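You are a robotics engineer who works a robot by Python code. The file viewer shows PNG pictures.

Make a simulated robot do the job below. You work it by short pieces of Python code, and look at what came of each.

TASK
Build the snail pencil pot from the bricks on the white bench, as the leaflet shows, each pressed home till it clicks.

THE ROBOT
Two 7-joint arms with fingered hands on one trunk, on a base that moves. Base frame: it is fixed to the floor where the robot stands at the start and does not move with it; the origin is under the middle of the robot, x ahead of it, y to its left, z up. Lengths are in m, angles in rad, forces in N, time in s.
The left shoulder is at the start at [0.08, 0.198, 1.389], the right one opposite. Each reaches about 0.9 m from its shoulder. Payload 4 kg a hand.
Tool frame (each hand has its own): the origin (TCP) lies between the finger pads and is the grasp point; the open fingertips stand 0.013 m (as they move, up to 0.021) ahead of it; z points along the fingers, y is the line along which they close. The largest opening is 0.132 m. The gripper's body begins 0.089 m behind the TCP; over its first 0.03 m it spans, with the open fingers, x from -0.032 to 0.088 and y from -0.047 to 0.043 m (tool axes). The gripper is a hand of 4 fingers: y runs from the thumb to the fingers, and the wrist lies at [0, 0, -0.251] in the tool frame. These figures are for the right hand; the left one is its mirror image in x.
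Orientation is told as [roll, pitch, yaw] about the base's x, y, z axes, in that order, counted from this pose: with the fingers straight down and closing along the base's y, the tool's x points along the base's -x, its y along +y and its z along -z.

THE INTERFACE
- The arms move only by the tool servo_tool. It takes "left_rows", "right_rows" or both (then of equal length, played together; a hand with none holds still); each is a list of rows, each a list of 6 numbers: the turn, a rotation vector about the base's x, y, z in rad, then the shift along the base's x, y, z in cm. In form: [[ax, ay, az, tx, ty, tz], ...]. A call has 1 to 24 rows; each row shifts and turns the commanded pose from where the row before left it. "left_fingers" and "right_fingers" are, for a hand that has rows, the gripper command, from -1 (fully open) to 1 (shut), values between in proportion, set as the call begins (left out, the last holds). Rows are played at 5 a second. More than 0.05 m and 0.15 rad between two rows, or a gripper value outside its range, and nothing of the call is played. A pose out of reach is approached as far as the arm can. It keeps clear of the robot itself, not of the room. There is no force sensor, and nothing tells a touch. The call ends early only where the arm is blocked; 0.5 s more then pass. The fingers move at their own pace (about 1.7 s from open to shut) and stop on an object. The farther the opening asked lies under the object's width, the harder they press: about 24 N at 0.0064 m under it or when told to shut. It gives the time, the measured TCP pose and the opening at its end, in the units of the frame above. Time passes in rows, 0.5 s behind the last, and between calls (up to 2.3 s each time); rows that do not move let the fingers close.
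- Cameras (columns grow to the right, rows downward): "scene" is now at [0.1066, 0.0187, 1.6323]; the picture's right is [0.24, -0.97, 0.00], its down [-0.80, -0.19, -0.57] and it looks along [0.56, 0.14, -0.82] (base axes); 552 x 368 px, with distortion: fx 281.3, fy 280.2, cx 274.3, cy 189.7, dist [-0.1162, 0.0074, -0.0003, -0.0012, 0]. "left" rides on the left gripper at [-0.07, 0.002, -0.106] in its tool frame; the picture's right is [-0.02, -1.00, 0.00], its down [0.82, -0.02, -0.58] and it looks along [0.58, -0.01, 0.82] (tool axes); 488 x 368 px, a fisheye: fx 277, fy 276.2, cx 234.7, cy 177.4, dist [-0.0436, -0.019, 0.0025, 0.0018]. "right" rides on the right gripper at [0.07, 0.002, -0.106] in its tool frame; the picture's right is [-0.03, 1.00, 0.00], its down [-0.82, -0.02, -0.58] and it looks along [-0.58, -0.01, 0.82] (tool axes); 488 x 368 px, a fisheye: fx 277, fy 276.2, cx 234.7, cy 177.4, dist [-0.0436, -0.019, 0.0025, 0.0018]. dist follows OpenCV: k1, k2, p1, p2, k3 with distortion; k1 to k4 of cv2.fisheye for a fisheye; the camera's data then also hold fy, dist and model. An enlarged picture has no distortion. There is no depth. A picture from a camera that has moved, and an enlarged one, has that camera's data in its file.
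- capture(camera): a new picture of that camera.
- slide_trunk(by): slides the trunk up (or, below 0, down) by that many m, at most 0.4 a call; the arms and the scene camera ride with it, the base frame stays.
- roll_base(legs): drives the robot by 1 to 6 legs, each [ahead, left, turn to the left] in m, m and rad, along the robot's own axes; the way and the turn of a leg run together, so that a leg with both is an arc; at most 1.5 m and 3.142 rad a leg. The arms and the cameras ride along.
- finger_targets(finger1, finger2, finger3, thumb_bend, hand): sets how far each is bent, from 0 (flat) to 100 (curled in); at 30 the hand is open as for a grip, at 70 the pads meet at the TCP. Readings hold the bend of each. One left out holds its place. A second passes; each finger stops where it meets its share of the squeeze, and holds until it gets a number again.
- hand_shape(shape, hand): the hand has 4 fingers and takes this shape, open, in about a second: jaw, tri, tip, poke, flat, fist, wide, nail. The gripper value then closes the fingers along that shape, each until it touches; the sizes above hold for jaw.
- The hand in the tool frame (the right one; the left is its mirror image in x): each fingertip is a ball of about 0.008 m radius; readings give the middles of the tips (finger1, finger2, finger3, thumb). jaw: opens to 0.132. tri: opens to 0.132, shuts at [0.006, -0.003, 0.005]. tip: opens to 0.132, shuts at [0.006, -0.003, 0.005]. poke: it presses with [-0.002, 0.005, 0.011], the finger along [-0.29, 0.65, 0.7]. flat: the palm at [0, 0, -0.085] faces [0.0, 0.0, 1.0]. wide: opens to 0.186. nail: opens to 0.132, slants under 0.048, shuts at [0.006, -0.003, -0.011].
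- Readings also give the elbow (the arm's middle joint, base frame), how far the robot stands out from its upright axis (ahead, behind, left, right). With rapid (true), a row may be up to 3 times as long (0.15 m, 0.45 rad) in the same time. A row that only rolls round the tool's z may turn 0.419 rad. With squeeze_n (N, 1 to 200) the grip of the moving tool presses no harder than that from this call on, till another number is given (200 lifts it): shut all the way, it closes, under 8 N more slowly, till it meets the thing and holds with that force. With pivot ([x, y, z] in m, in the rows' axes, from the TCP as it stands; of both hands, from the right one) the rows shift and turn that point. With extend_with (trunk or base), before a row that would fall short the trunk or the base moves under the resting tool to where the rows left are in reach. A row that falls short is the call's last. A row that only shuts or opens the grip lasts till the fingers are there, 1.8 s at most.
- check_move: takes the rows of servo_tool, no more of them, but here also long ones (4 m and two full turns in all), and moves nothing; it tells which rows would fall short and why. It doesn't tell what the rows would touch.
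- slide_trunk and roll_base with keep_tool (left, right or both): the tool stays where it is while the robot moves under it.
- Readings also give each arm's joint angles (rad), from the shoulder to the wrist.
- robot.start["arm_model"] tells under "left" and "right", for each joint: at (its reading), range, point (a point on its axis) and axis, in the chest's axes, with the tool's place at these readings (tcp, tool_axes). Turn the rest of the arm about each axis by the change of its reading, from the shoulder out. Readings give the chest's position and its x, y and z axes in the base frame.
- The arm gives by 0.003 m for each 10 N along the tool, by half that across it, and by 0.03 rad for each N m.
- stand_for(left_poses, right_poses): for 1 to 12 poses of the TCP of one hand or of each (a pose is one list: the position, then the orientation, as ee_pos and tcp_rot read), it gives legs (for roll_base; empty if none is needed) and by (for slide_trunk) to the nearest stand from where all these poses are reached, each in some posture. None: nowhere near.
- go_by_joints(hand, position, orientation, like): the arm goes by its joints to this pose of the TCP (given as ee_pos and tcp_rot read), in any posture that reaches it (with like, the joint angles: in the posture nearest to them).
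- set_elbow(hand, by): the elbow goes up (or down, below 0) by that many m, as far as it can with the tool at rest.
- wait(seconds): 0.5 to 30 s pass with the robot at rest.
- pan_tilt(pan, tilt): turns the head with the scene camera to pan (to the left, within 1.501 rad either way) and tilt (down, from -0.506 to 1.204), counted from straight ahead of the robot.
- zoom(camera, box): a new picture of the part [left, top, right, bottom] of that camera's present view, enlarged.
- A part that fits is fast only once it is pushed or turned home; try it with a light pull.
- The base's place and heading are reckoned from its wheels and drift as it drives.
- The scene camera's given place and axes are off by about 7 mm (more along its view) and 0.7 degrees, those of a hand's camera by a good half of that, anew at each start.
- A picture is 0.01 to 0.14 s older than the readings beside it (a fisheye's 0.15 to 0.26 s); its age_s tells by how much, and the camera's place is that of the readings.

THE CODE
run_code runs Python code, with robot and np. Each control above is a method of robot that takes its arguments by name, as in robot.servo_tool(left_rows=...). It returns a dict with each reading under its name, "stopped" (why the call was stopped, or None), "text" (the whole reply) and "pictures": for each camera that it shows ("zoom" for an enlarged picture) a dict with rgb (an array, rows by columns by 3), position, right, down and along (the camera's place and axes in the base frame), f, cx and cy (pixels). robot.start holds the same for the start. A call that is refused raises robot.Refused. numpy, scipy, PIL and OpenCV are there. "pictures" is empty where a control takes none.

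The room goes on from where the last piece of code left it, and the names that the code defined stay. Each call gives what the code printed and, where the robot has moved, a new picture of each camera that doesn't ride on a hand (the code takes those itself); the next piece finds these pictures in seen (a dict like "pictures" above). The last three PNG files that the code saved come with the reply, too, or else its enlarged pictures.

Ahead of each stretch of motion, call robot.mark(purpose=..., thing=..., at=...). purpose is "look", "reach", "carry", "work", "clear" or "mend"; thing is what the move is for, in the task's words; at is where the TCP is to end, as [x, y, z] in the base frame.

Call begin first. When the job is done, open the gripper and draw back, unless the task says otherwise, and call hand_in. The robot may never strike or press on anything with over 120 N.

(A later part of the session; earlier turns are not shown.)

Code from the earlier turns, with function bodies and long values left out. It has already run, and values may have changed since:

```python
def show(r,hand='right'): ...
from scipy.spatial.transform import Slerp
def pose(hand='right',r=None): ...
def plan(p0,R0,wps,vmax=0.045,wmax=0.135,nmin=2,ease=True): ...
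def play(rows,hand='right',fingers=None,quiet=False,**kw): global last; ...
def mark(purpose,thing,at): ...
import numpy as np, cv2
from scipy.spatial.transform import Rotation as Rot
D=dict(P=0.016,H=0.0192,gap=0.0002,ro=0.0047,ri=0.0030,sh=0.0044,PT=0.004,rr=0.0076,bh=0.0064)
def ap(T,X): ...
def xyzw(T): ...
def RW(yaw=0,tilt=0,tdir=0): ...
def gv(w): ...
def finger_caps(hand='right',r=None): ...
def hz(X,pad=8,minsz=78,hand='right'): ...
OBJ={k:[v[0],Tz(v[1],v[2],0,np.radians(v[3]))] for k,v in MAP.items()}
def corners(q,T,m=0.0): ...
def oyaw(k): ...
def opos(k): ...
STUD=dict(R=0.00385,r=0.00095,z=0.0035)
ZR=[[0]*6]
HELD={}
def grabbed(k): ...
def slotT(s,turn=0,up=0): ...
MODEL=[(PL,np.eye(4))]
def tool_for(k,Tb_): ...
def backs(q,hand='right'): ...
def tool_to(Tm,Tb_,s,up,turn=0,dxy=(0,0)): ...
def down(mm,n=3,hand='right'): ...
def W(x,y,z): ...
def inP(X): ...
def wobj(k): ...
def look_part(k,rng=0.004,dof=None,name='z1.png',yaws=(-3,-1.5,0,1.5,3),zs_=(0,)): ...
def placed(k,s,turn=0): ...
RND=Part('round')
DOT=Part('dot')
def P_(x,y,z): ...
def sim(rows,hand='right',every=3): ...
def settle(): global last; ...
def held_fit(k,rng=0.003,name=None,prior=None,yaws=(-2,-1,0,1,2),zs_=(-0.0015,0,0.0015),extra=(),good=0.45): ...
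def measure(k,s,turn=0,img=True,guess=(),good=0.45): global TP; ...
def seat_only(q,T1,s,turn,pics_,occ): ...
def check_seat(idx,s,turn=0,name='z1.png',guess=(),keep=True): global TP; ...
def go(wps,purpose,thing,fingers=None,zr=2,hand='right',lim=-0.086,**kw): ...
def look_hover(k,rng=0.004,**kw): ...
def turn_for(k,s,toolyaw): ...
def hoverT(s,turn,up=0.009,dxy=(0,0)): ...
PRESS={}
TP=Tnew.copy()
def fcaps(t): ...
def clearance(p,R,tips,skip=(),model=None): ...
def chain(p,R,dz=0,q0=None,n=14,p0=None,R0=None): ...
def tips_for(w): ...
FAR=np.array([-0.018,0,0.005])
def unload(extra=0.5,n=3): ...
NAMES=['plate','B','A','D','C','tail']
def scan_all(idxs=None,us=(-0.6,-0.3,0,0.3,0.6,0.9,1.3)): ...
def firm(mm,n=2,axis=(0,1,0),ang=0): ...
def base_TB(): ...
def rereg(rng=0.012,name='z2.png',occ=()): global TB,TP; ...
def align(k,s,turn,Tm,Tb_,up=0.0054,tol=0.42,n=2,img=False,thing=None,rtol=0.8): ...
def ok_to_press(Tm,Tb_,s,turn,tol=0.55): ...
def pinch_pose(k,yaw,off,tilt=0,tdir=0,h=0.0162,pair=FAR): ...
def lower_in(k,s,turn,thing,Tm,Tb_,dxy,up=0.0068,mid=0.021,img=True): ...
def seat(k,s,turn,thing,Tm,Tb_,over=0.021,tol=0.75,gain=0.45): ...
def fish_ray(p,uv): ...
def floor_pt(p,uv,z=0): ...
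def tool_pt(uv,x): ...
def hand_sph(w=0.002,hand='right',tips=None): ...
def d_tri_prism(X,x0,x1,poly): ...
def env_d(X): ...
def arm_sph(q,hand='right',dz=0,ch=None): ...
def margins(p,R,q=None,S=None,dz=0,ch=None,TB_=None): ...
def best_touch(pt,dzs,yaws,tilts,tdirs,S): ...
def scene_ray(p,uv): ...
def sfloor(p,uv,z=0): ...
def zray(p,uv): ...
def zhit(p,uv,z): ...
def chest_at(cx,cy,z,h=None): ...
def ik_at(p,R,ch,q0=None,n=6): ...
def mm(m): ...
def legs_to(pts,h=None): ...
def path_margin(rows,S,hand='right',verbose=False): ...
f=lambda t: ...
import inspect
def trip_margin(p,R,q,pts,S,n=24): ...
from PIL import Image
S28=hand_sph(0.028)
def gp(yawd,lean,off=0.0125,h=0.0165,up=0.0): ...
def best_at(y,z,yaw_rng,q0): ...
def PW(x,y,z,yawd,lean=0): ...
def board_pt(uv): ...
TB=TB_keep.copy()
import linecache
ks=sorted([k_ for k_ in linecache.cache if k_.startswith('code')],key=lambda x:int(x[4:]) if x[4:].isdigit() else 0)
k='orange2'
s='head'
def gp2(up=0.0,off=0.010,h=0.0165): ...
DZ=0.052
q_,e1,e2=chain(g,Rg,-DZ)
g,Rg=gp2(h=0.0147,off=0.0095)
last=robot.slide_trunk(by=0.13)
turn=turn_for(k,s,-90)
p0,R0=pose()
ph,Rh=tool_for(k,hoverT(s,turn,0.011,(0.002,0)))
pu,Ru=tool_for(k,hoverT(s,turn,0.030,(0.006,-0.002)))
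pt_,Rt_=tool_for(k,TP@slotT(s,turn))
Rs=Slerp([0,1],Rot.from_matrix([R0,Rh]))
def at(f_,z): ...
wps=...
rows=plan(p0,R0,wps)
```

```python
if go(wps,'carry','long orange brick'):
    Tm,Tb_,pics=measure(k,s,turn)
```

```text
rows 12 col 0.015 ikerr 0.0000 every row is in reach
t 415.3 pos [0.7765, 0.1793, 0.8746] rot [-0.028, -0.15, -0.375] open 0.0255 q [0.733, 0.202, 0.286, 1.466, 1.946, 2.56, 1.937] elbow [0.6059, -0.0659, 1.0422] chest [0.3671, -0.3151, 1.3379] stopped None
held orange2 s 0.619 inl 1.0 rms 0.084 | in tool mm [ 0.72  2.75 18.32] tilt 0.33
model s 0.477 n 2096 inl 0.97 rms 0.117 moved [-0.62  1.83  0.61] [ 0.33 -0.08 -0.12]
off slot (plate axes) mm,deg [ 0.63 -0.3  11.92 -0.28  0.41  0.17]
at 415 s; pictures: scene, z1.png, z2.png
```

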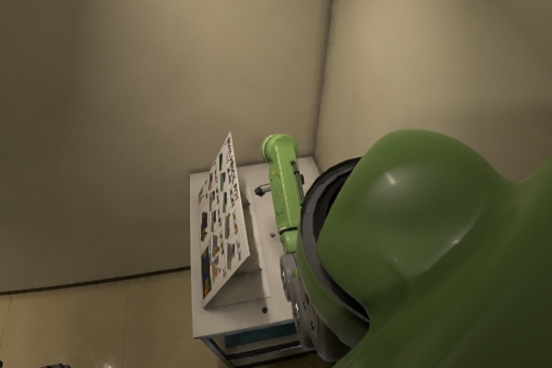

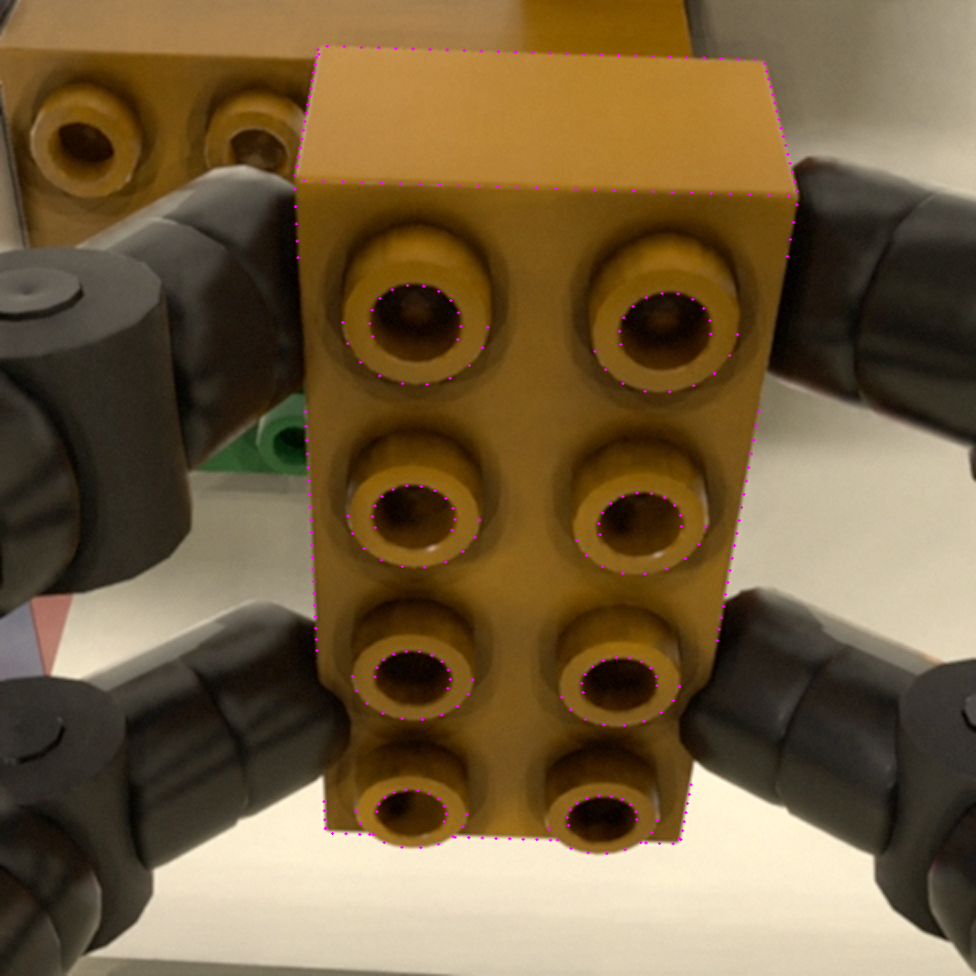

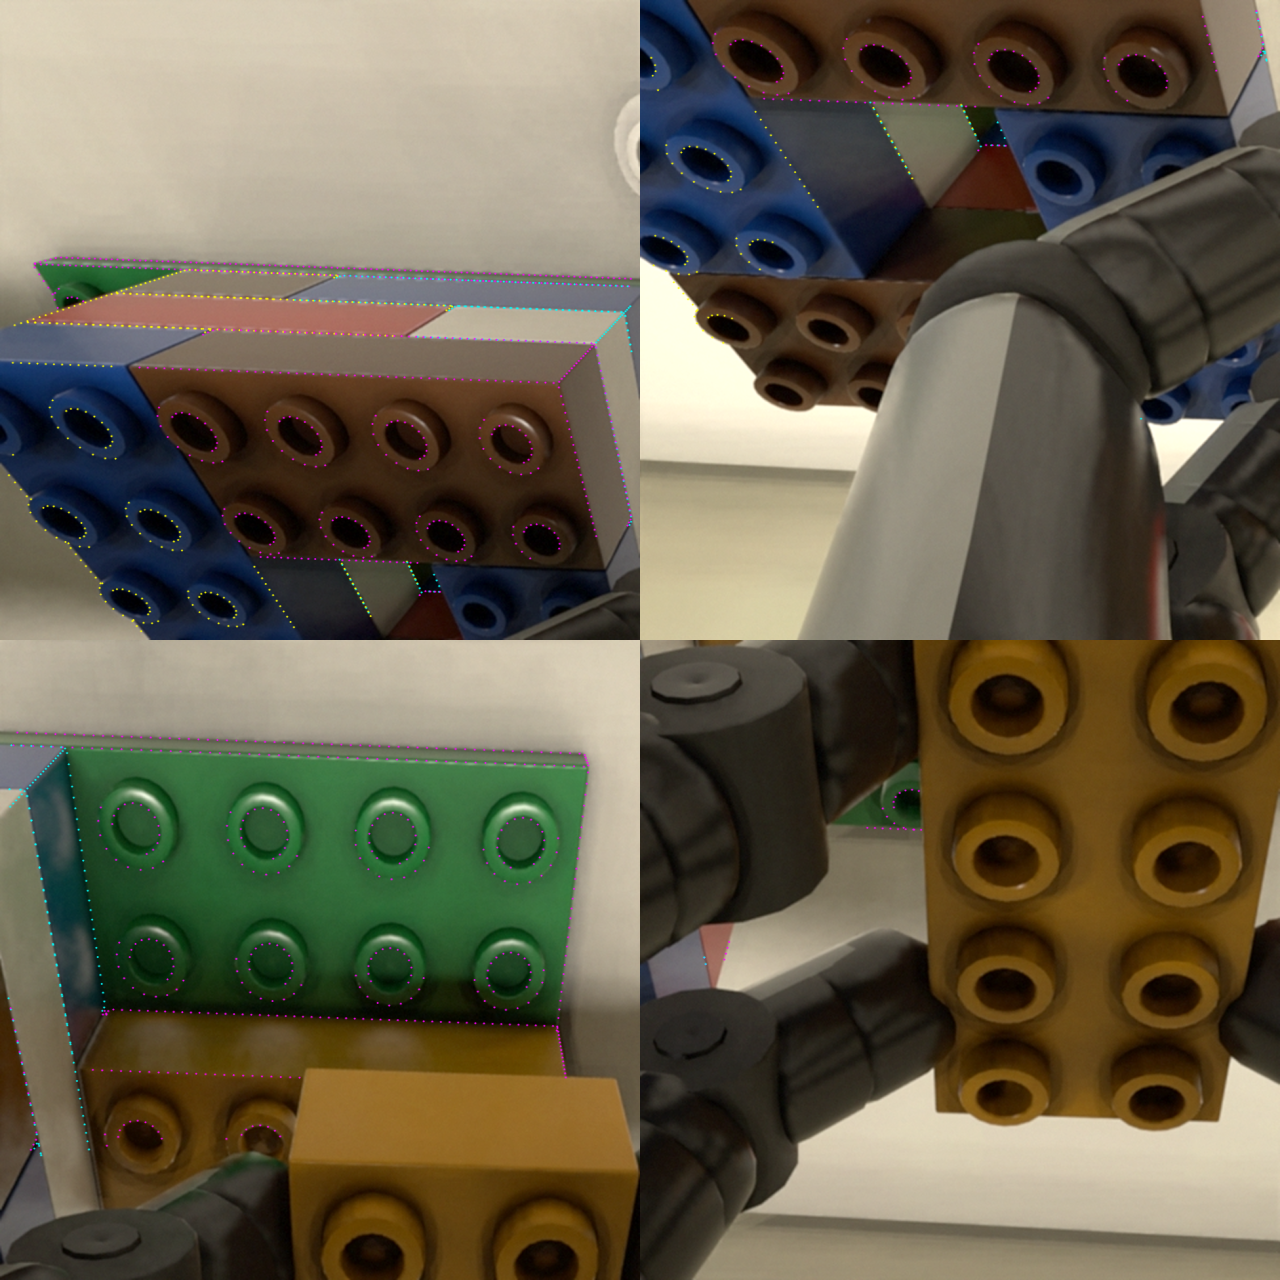

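```python
mark('carry','long orange brick',tool_to(Tm,Tb_,s,0.0054,turn,(0,0))[0])
Tm,Tb_=seat(k,s,turn,'long orange brick',Tm,Tb_,over=0.021)
```

```text
held orange2 s 0.606 inl 1.0 rms 0.089 | in tool mm [ 0.81  2.76 18.26] tilt 0.51
model s 0.468 n 1929 inl 0.96 rms 0.117 moved [ 0.89 -2.5   0.79] [-0.09  0.06  0.04]
off slot (plate axes) mm,deg [ 0.62 -0.12  4.97  0.5   0.24  0.13]
t 419.1 pos [0.7784, 0.1803, 0.8641] rot [-0.002, -0.156, -0.381] open 0.028 q [0.735, 0.234, 0.218, 1.461, 2.039, 2.44, 2.042] elbow [0.6064, -0.0655, 1.0383] chest [0.3604, -0.3214, 1.3392] stopped None
load about 75 N [[0.0182, 0.0228, 0.0041], [-0.0184, 0.021, 0.0037], [-0.018, -0.0189, 0.0041], [0.0186, -0.0186, 0.0045]]
held orange2 s 0.604 inl 1.0 rms 0.085 | in tool mm [ 0.55  1.82 15.74] tilt 0.82
model s 0.472 n 1772 inl 0.96 rms 0.123 moved [-0.31  0.58  0.65] [-0.04 -0.07  0.09]
off slot (plate axes) mm,deg [ 1.26 -0.14  4.04  0.31  0.84  0.08]
  on studs: score 0.199 corner gaps mm [(64, 32, np.float64(3.78)), (96, 32, np.float64(4.01)), (64, -32, np.float64(2.9)), (96, -32, np.float64(3.13))]
at 419 s; pictures: scene, z1.png, z2.png
```

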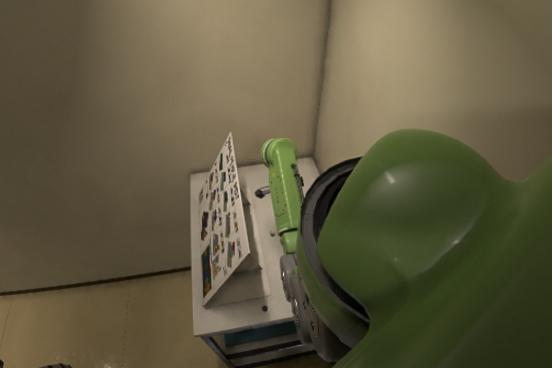

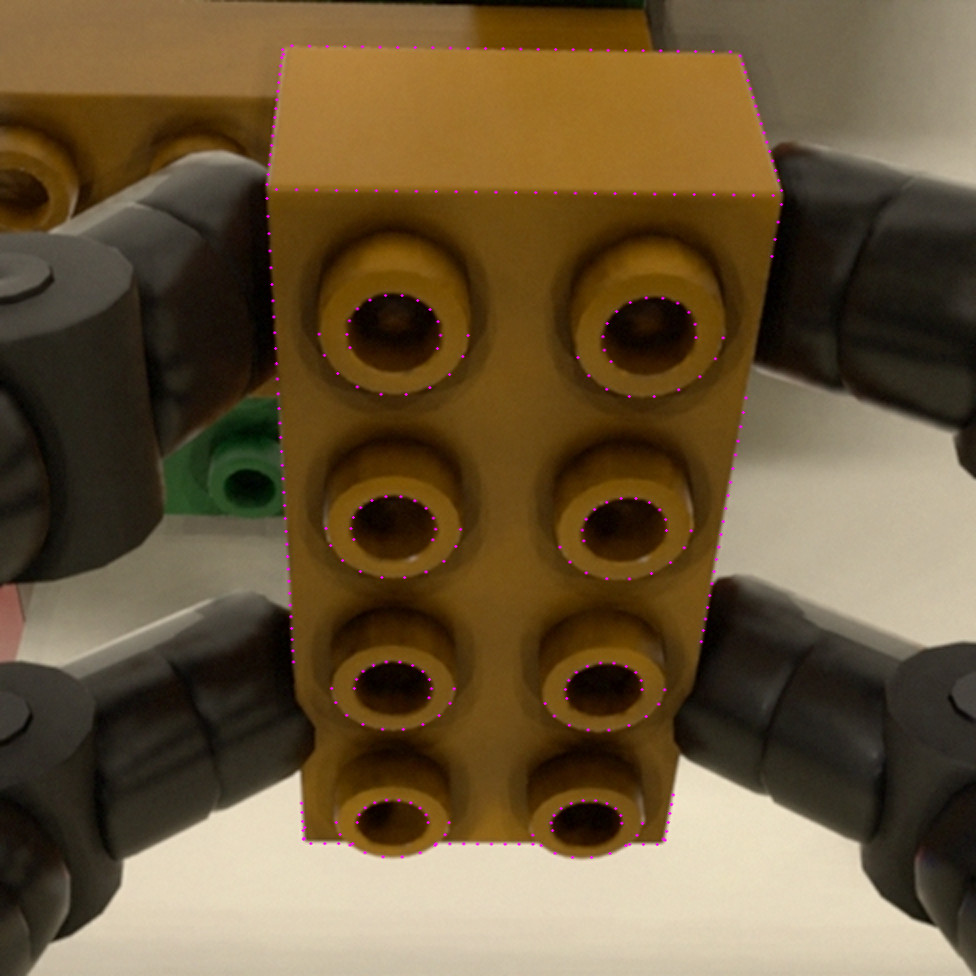

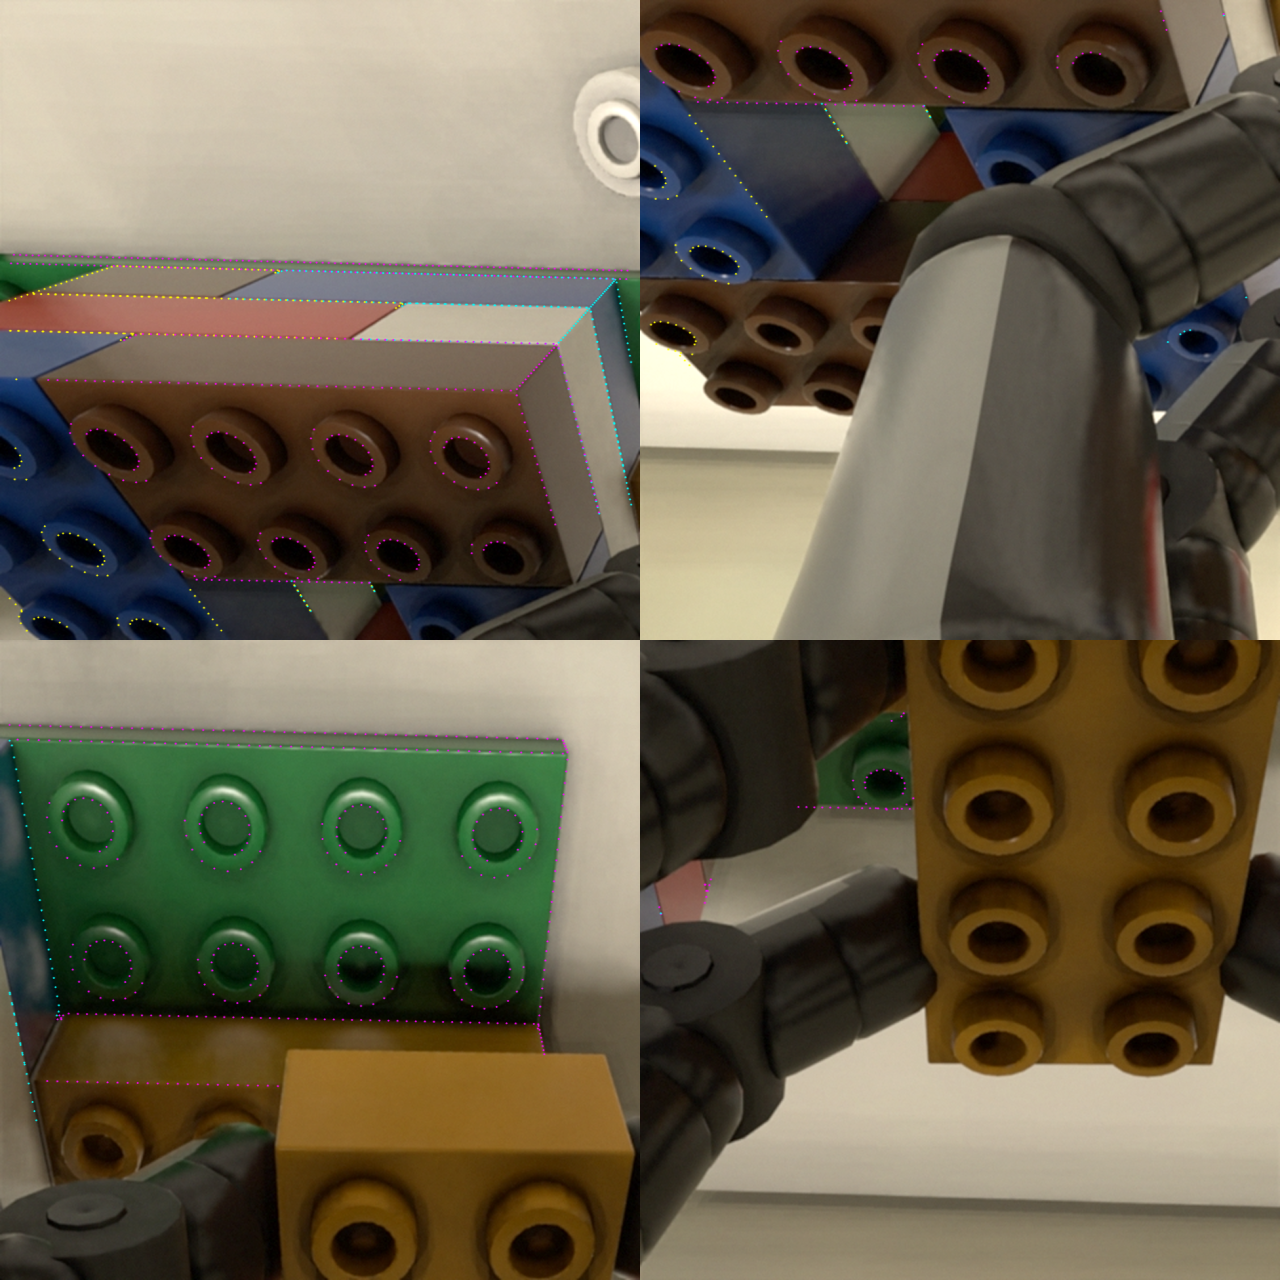

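```python
mark('mend','long orange brick',pose()[0]+[0,0,0.003])
d=-0.6*(Tm[:3,:3]@np.array([1,0,0]))/10
rows=down(-(PRESS['defl']*1000-3),2)+[[0,0,0,0,0,0.30],[0,0,0,float(d[0]),float(d[1]),0.12]]
play(rows+ZR*2); Tm,Tb_,pics=measure(k,s,turn,img=False)
```

```text
t 420.4 pos [0.7788, 0.1792, 0.8652] rot [-0.024, -0.151, -0.376] open 0.0273 q [0.735, 0.208, 0.257, 1.47, 1.984, 2.513, 1.979] elbow [0.6065, -0.0681, 1.0372] chest [0.367, -0.3159, 1.3374] stopped None
held orange2 s 0.606 inl 1.0 rms 0.086 | in tool mm [ 0.85  2.04 17.26] tilt 1.46
model s 0.463 n 1847 inl 0.96 rms 0.118 moved [ 0.15 -1.12  0.64] [-0.   -0.02  0.15]
off slot (plate axes) mm,deg [0.08 0.12 3.62 0.83 1.22 0.11]
at 420 s; pictures: scene, 1258_zoom.png, 1259_zoom.png, 1260_zoom.png
```

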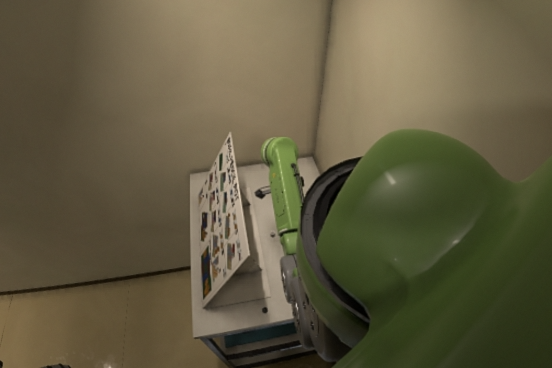

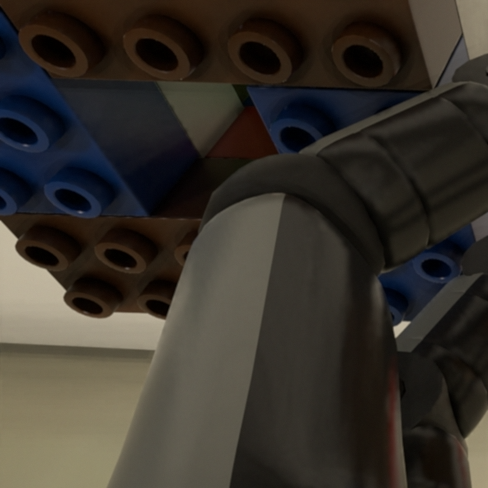

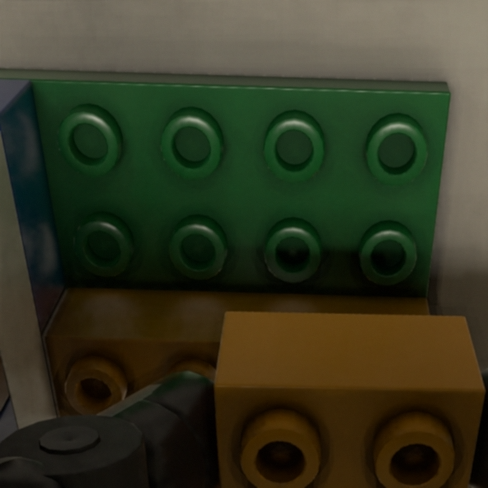

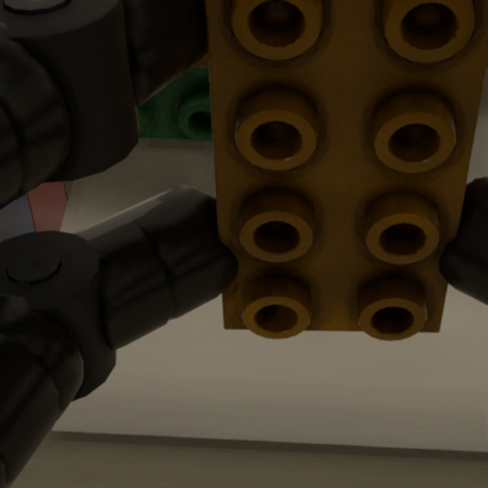

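```python
def press_now(k,s,turn,thing,u0,over=0.021,first=0.0015,n=5):
    z0=pose()[0][2]; mark('work',thing,pose()[0]-[0,0,u0]); play(down(first*1000,1)+down((u0-first+over)*1000,n)+ZR*2)
    PRESS['defl']=pose()[0][2]-(z0-u0-over); print('load about %.0f N'%(PRESS['defl']*1000/0.3),last['right_fingertips'])
    Tm,Tb_,pics=measure(k,s,turn); p=hz(corners(OBJ[k][0],Tb_),pad=10); seat_only(OBJ[k][0],Tm,s,turn,[p],[(q,Tm@T) for q,T in MODEL]); return Tm,Tb_
Tm,Tb_=press_now(k,s,turn,'long orange brick',0.0036,over=0.0195)
```

```text
t 422.1 pos [0.7775, 0.1796, 0.8595] rot [-0.007, -0.158, -0.381] open 0.0276 q [0.733, 0.229, 0.215, 1.464, 2.042, 2.435, 2.047] elbow [0.6051, -0.0704, 1.0405] chest [0.3629, -0.3215, 1.3384] stopped None
load about 58 N [[0.0182, 0.0228, 0.0041], [-0.0178, 0.021, 0.0048], [-0.018, -0.0207, 0.0045], [0.0186, -0.0186, 0.0045]]
held orange2 s 0.637 inl 1.0 rms 0.083 | in tool mm [ 0.6   1.69 15.72] tilt 0.4
model s 0.472 n 1661 inl 0.96 rms 0.121 moved [-0.36  1.18  0.22] [-0.14  0.06 -0.06]
off slot (plate axes) mm,deg [0.16 0.14 0.05 0.34 0.29 0.07]
  on studs: score 0.610 corner gaps mm [(64, 32, np.float64(0.15)), (96, 32, np.float64(-0.2)), (64, -32, np.float64(-0.07)), (96, -32, np.float64(-0.42))]
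at 422 s; pictures: scene, z1.png, z2.png
```

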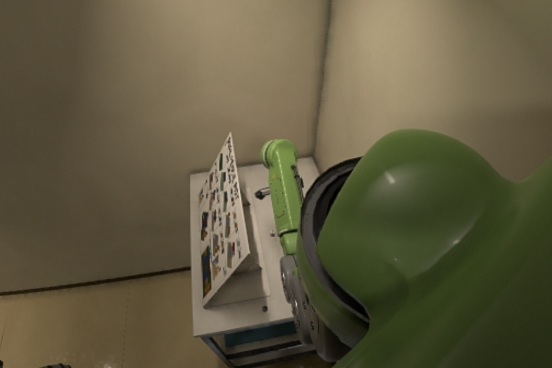

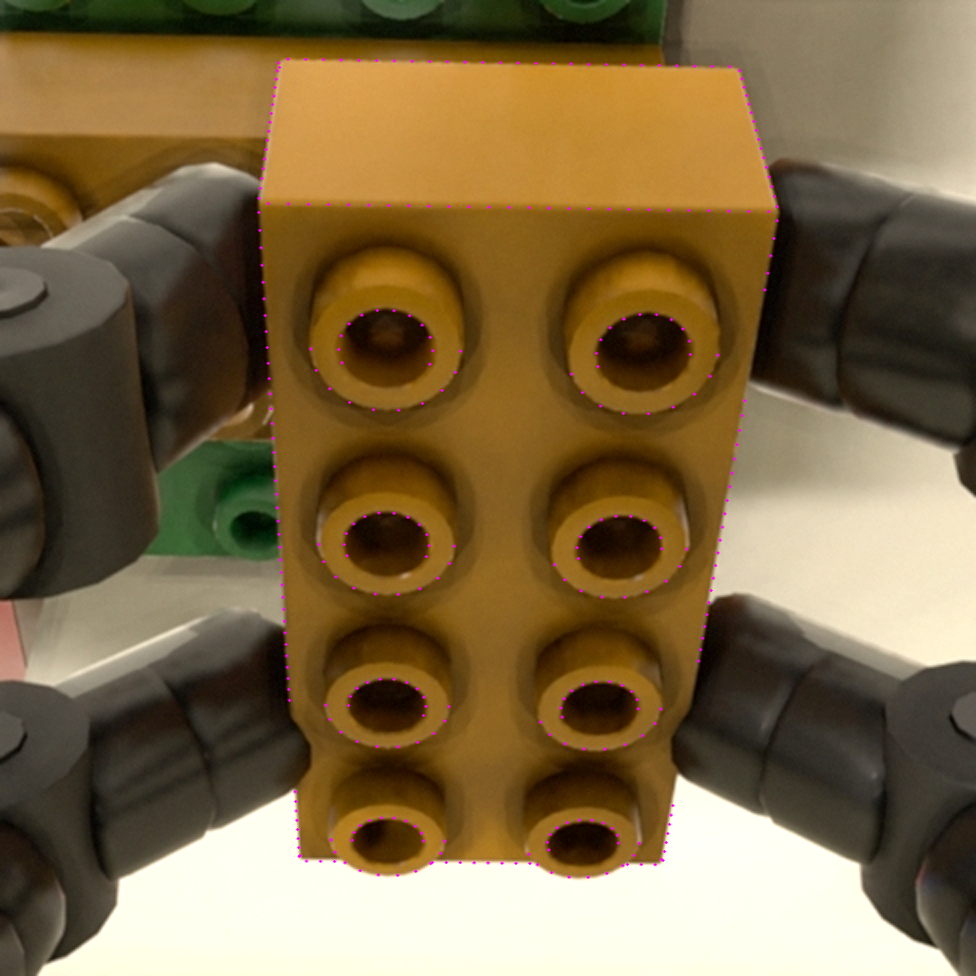

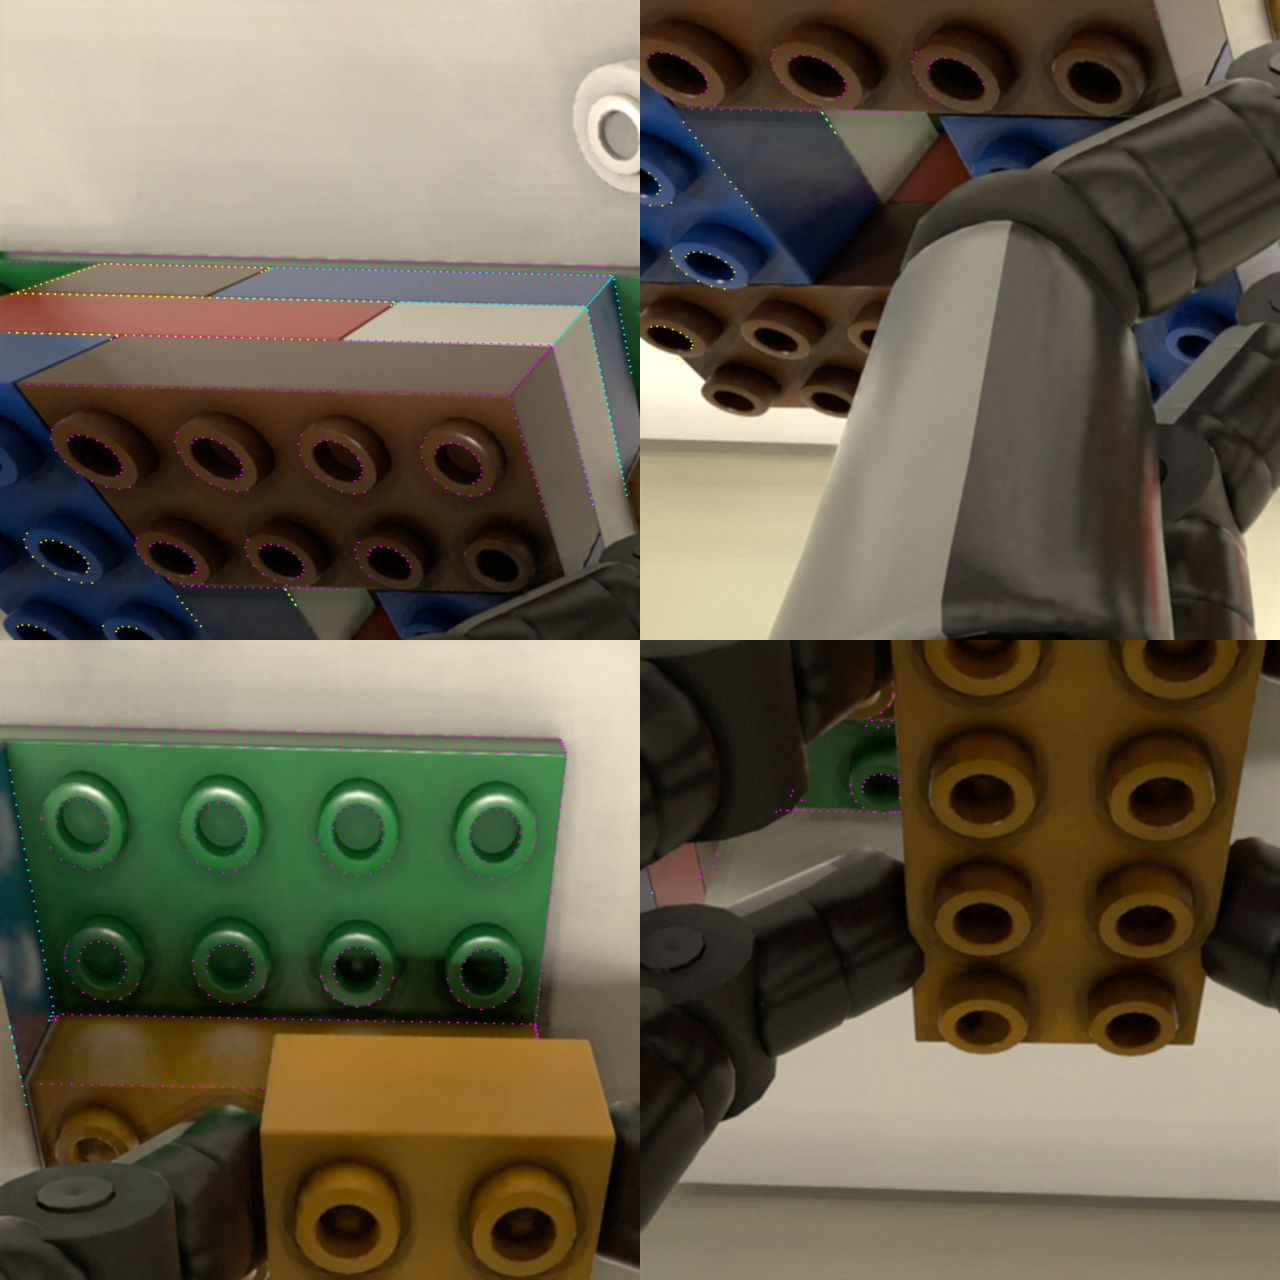

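```python
firm(2.8)
p0,R0=pose(); mark('clear','long orange brick',p0+[0,0,0.034])
play(unload(1.0,3),quiet=True); print(inP(pose()[0]),last['right_fingertips'])
dxv=Tm[:3,0]*0.12
play([[0,0,0,float(dxv[0]),float(dxv[1]),0.05]],fingers=gv(0.038),quiet=True); t=np.array(last['right_fingertips']); print(t[:,1])
if (t[0,1]-t[3,1])<0.051 or (t[1,1]-t[2,1])<0.051: settle(); print(np.array(last['right_fingertips'])[:,1])
placed(k,s,turn); NAMES.append(s); print(clearance(*pose(),last['right_fingertips']))
```

```text
load 66 [0.3607, -0.3235, 1.339]
[ 0.1734 -0.0144  0.0618] [[0.0182, 0.0228, 0.0041], [-0.0184, 0.0207, 0.0055], [-0.018, -0.0207, 0.0045], [0.0186, -0.0186, 0.0045]]
[ 0.0263  0.025  -0.0241 -0.0219]
[ 0.0268  0.0262 -0.0254 -0.0261]
[('f1', 'M16', np.float64(1.4)), ('f2', 'M16', np.float64(2.5)), ('f3', 'M16', np.float64(1.6)), ('th', 'M12', np.float64(1.2))]
at 425 s; pictures: scene
```

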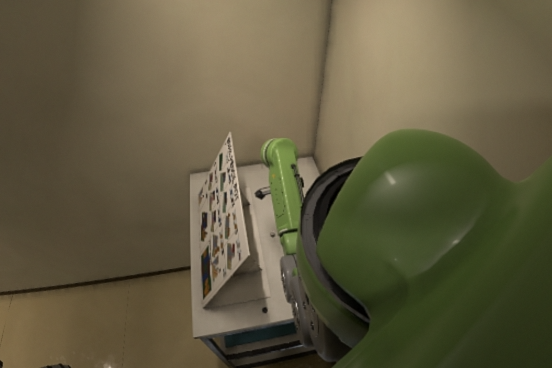

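```python
play(down(-12,1)+down(-22,1)+ZR*2); print(inP(pose()[0]))
T1,T,pics=check_seat(-1,s,turn); scan_all([11,12,13,14,15,16])
look_part('round2',rng=0.006,name='z2.png')
print(D, RND.__dict__.keys())
```

```text
t 426.2 pos [0.7784, 0.1811, 0.8946] rot [-0.024, -0.152, -0.378] open 0.0373 q [0.731, 0.187, 0.363, 1.454, 1.847, 2.674, 1.836] elbow [0.6075, -0.0599, 1.0458] chest [0.3669, -0.3151, 1.3391] stopped None
[ 0.175  -0.0129  0.0955]
seat head [-0.01  0.01 -0.17  0.18  0.62 -0.  ] | score 0.593 nominal 0.542 | model 0.482 0.95 0.121 [ 0.94 -0.88  0.06] [-0.08  0.01  0.03]
  on studs: score 0.593 corner gaps mm [(64, 32, np.float64(0.09)), (96, 32, np.float64(-0.23)), (64, -32, np.float64(0.02)), (96, -32, np.float64(-0.31))]
A2 peak -0.15 mm [0.438 0.519 0.518 0.435 0.319 0.22  0.135]
B2 peak -0.02 mm [0.423 0.477 0.496 0.472 0.417 0.348 0.27 ]
D2 peak -0.06 mm [0.532 0.585 0.597 0.568 0.491 0.375 0.26 ]
C2 peak -0.53 mm [0.77  0.738 0.579 0.327 0.12  0.062 0.015]
Traceback (most recent call last):
  File "code238", line 2, in <module>
    T1,T,pics=check_seat(-1,s,turn); scan_all([11,12,13,14,15,16])
                                     ~~~~~~~~^^^^^^^^^^^^^^^^^^^^^
  File "code118", line 7, in scan_all
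    sc_=[score([(q,T1@Tz(0,0,u/1000,0)@Tn)],pics,occ) for u in us]; i=int(np.clip(np.argmax(sc_),1,len(us)-2)); co=np.polyfit(us[i-1:i+2],sc_[i-1:i+2],2)
         ~~~~~^^^^^^^^^^^^^^^^^^^^^^^^^^^^^^^^^^^^^^^
  File "code56", line 2, in score
    def score(objs,pics,occ=(),tags=(0,1,2,3)): return float(gsearch(objs,pics,occ,0,1,tags=tags,maxpts=5000)[1])
                                                             ~~~~~~~^^^^^^^^^^^^^^^^^^^^^^^^^^^^^^^^^^^^^^^^^
AttributeError: 'int' object has no attribute 'argmax'
at 426 s; pictures: scene, z1.png
```

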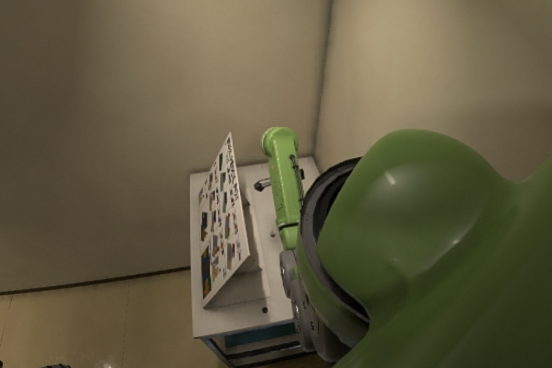

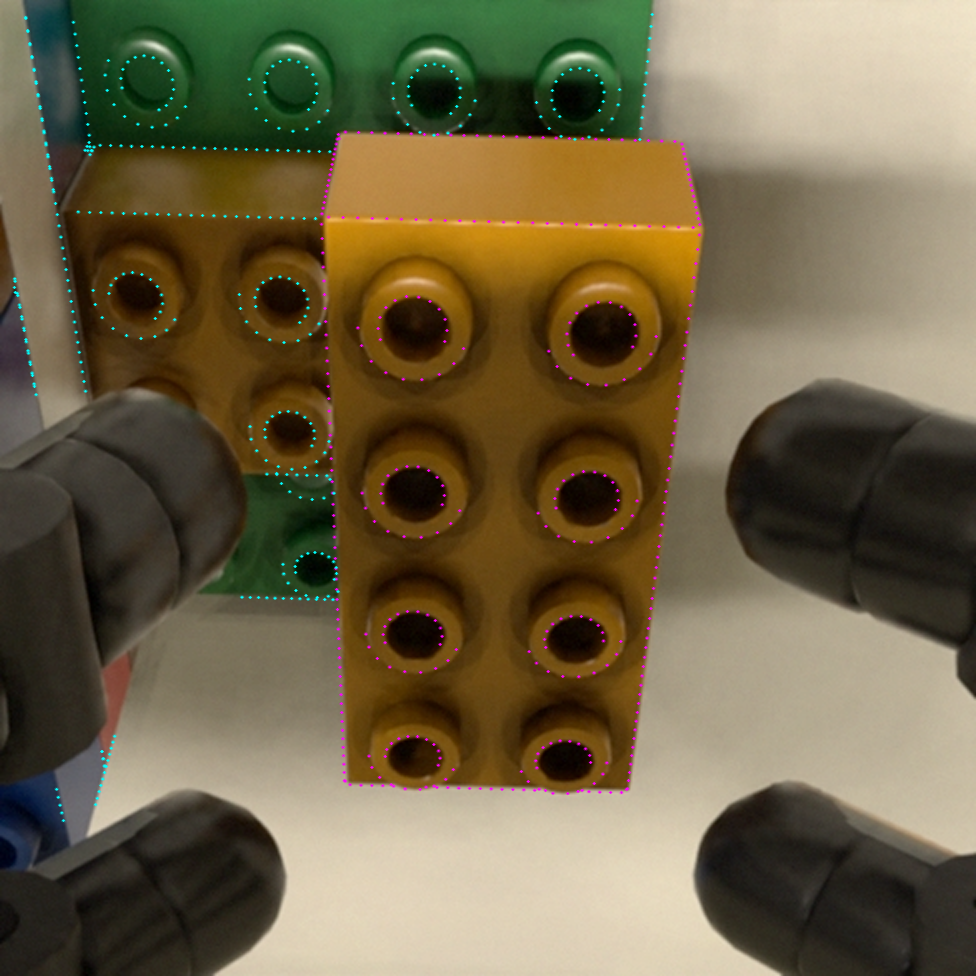

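```python
print(D, STUD, {a:b for a,b in RND.__dict__.items() if np.isscalar(b) or isinstance(b,(tuple,dict))},{a:b for a,b in DOT.__dict__.items() if np.isscalar(b) or isinstance(b,(tuple,))})
look_part('round2',rng=0.006,name='z2.png')
print(xyzw(np.linalg.inv(TB)@TP))
for n in ('round1','round2','dot1','dot2'): print(n,opos(n).round(4),ap(np.linalg.inv(TP),wobj(n)[1][None,:3,3])[0].round(4))
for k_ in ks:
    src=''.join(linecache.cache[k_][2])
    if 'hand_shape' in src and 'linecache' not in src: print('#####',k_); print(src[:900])
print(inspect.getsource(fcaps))
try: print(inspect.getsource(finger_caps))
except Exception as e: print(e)
```

```text
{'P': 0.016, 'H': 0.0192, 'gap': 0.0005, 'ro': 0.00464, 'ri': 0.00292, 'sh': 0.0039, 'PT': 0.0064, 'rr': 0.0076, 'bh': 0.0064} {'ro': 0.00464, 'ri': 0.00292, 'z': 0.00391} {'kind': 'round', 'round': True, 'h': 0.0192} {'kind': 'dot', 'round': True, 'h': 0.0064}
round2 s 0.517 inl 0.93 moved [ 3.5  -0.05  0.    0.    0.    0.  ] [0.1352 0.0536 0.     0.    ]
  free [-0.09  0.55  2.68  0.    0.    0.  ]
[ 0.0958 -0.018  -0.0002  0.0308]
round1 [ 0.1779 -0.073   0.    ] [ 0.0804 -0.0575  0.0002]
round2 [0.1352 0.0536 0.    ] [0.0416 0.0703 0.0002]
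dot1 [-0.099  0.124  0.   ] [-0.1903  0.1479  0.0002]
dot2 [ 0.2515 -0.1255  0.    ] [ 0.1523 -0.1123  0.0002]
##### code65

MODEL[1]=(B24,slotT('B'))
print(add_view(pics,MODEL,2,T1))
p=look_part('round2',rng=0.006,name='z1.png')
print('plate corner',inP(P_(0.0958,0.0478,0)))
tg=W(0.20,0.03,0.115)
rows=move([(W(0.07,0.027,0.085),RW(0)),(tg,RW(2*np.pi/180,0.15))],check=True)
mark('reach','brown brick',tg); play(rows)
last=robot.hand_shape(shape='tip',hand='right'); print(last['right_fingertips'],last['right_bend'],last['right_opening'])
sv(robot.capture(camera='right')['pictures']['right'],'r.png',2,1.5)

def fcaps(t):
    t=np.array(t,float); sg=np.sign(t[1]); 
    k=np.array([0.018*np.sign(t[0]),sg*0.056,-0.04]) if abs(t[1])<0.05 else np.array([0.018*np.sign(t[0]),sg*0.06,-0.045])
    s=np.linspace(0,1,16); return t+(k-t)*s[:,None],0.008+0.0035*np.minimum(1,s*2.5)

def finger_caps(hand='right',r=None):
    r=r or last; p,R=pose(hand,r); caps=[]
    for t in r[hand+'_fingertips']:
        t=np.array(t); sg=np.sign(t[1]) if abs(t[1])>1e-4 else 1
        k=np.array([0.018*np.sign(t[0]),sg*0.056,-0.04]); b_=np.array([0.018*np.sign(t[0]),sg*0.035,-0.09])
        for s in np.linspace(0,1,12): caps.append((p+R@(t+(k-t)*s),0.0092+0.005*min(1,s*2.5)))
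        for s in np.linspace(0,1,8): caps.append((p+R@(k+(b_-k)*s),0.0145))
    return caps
at 426 s; pictures: z2.png
```

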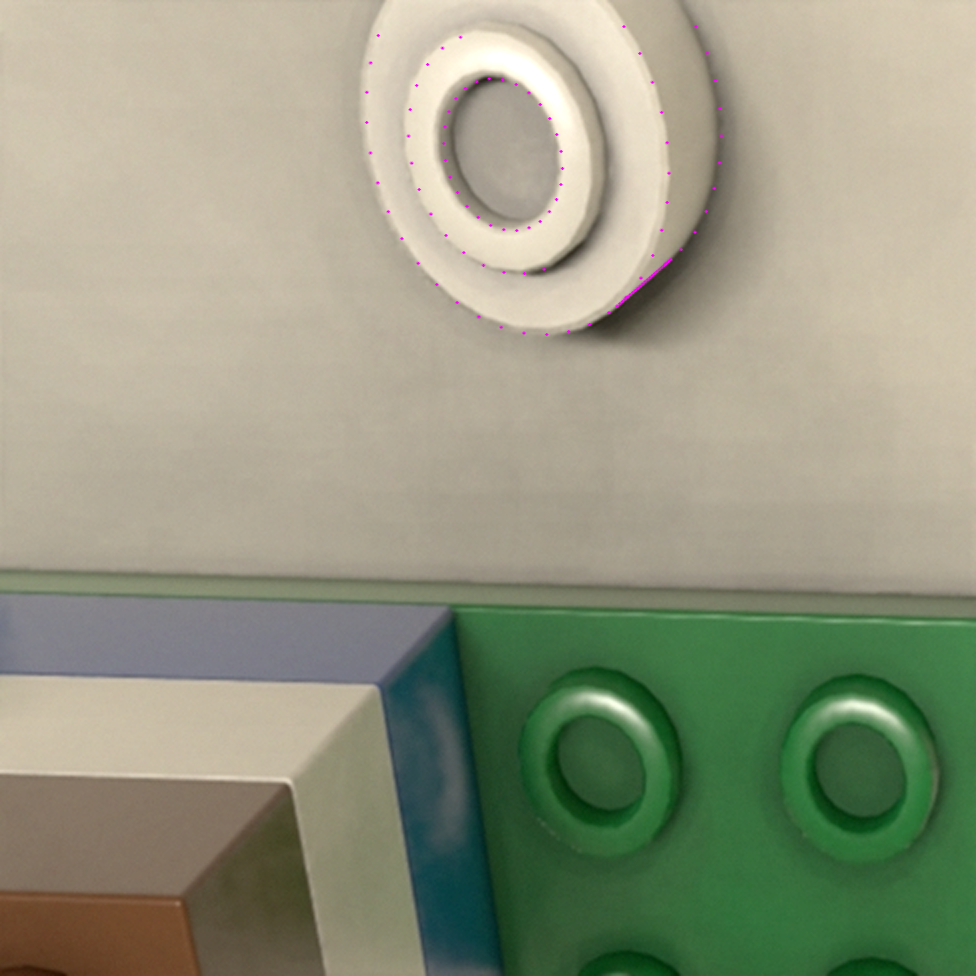

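```python
k='round2'; s='s1'; S26=hand_sph(0.028)
for yd in (-90,-80,-100):
  for lean in (0,3,6):
    pg,Rg=pinch_pose(k,np.radians(yd),0,np.radians(lean),np.radians(90),h=0.0145,pair=FAR)
    q_,e1,e2=chain(pg,Rg); m=margins(pg,Rg,q_,S26); ph=pg+[0,0,0.04]; q2,_,_=chain(ph,Rg); m2=margins(ph,Rg,q2,S26)
    print(yd,lean,q_.round(2),'col %.3f'%backs(q_)[2],m['board'],m['gusset'],'| hover',q2[5].round(2),m2['board'],m2['gusset'],[c[1:] for c in clearance(pg,Rg,tips_for(0.028),skip=(k,))])
```

```text
-90 0 [0.62 0.12 0.13 1.6  2.26 2.36 2.35] col 0.009 (11.0, 67) (29.5, 86) | hover 2.59 (17.6, 62) (36.1, 86) [('M0', np.float64(50.3)), ('M0', np.float64(15.4)), ('M7', np.float64(12.2)), ('M7', np.float64(48.2))]
-90 3 [0.65 0.12 0.14 1.6  2.32 2.36 2.33] col 0.007 (24.4, 67) (39.4, 86) | hover 2.59 (20.8, 62) (45.6, 86) [('M0', np.float64(50.5)), ('M0', np.float64(15.4)), ('M12', np.float64(10.4)), ('M12', np.float64(46.4))]
-90 6 [0.68 0.12 0.13 1.61 2.37 2.36 2.31] col 0.006 (37.7, 67) (49.2, 86) | hover 2.59 (24.4, 62) (54.1, 85) [('M0', np.float64(50.5)), ('M0', np.float64(15.4)), ('M12', np.float64(8.1)), ('M12', np.float64(43.9))]
-80 0 [0.62 0.1  0.16 1.6  2.26 2.36 2.17] col 0.006 (11.2, 67) (29.4, 86) | hover 2.59 (18.8, 62) (36.0, 86) [('M0', np.float64(53.9)), ('M0', np.float64(19.0)), ('M12', np.float64(3.1)), ('M12', np.float64(38.7))]
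-80 3 [0.65 0.1  0.16 1.6  2.32 2.36 2.15] col 0.005 (24.6, 67) (39.3, 86) | hover 2.59 (22.1, 62) (45.5, 86) [('M0', np.float64(54.2)), ('M0', np.float64(19.1)), ('M12', np.float64(0.7)), ('M12', np.float64(36.3))]
-80 6 [0.68 0.1  0.15 1.61 2.37 2.36 2.13] col 0.004 (38.0, 67) (49.1, 86) | hover 2.59 (25.7, 62) (54.9, 86) [('M0', np.float64(54.4)), ('M0', np.float64(19.1)), ('M12', np.float64(-1.6)), ('M12', np.float64(33.8))]
-100 0 [0.62 0.14 0.12 1.6  2.26 2.36 2.52] col 0.011 (11.2, 67) (30.1, 86) | hover 2.59 (18.8, 62) (36.8, 86) [('M0', np.float64(45.0)), ('M0', np.float64(11.9)), ('M7', np.float64(18.3)), ('M7', np.float64(53.6))]
-100 3 [0.65 0.14 0.12 1.6  2.32 2.35 2.5 ] col 0.010 (24.6, 67) (40.0, 86) | hover 2.59 (22.1, 62) (45.4, 85) [('M0', np.float64(45.0)), ('M0', np.float64(11.8)), ('M7', np.float64(17.4)), ('M7', np.float64(52.6))]
-100 6 [0.68 0.14 0.11 1.61 2.37 2.35 2.49] col 0.009 (38.0, 67) (49.8, 86) | hover 2.59 (25.7, 62) (53.4, 85) [('M0', np.float64(44.9)), ('M16', np.float64(11.0)), ('M7', np.float64(16.4)), ('M7', np.float64(51.5))]
at 426 s; pictures: none, as the robot has not moved
```

```python
YD=np.radians(-94); LN=np.radians(2.5)
pg,Rg=pinch_pose(k,YD,0,LN,np.radians(90),h=0.0145,pair=FAR); ph=pg+[0,0,0.028]
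p0,R0=pose(); Rs=Slerp([0,1],Rot.from_matrix([R0,Rg]))
wps=[(W(0.172,0.028,0.090),Rs(0.7).as_matrix()),(W(0.163,0.057,0.074),Rg),(W(0.146,0.070,0.055),Rg),(ph,Rg)]
rows=plan(p0,R0,wps,vmax=0.028); print(len(rows),path_margin(rows,S26))
def path_clear(rows,tips,skip=()):
    p_,R_=pose(); w=(999,)
    for i,r in enumerate(rows):
        for u in range(3):
            p_=p_+np.array(r[3:])/300; R_=Rot.from_rotvec(np.array(r[:3])/3).as_matrix()@R_
            c=min(clearance(p_,R_,tips,skip=skip),key=lambda c:c[2])
            if c[2]<w[0]: w=(c[2],i,c)
    return w
print(path_clear(rows,tips_for(0.032)))
```

```text
5 (24.1, 3, {'board': (24.1, 62), 'gusset': (42.6, 85), 'wall': (151.3, 68), 'bench': (41.2, 12)})
(np.float64(5.8), 3, ('f3', 'M12', np.float64(5.8)))
at 426 s; pictures: none, as the robot has not moved
```

```python
wps[1]=(W(0.165,0.059,0.075),Rg); wps[2]=(W(0.149,0.071,0.056),Rg)
if go(wps,'reach','white round brick',fingers=gv(0.028),vmax=0.026):
    print(last['right_fingertips']); look_hover(k)
    pic=robot.capture(camera='right')['pictures']['right']
    Image.fromarray(np.clip(pic['rgb'].astype(float)*1.2,0,255).astype('uint8')).resize((976,736),Image.LANCZOS).save('a.png')
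```

```text
rows 6 col 0.007 ikerr 0.0000 every row is in reach
t 427.9 pos [0.6853, 0.1818, 0.848] rot [-0.006, 0.042, -0.524] open 0.0271 q [0.648, 0.124, 0.171, 1.651, 2.18, 2.531, 2.272] elbow [0.5786, -0.0986, 1.0209] chest [0.3653, -0.315, 1.3386] stopped None
[[0.0175, 0.021, 0.005], [-0.0177, 0.0222, 0.0057], [-0.0183, -0.0219, 0.0049], [0.0175, -0.0222, 0.0051]]
round2 s 0.567 inl 0.94 moved [-2.32 -1.09  2.84  0.    0.    0.  ] [0.1332 0.0552 0.0028 0.    ]
  free [ 0. -0. -0.  0.  0.  0.]
at 428 s; pictures: scene, z1.png, a.png
```

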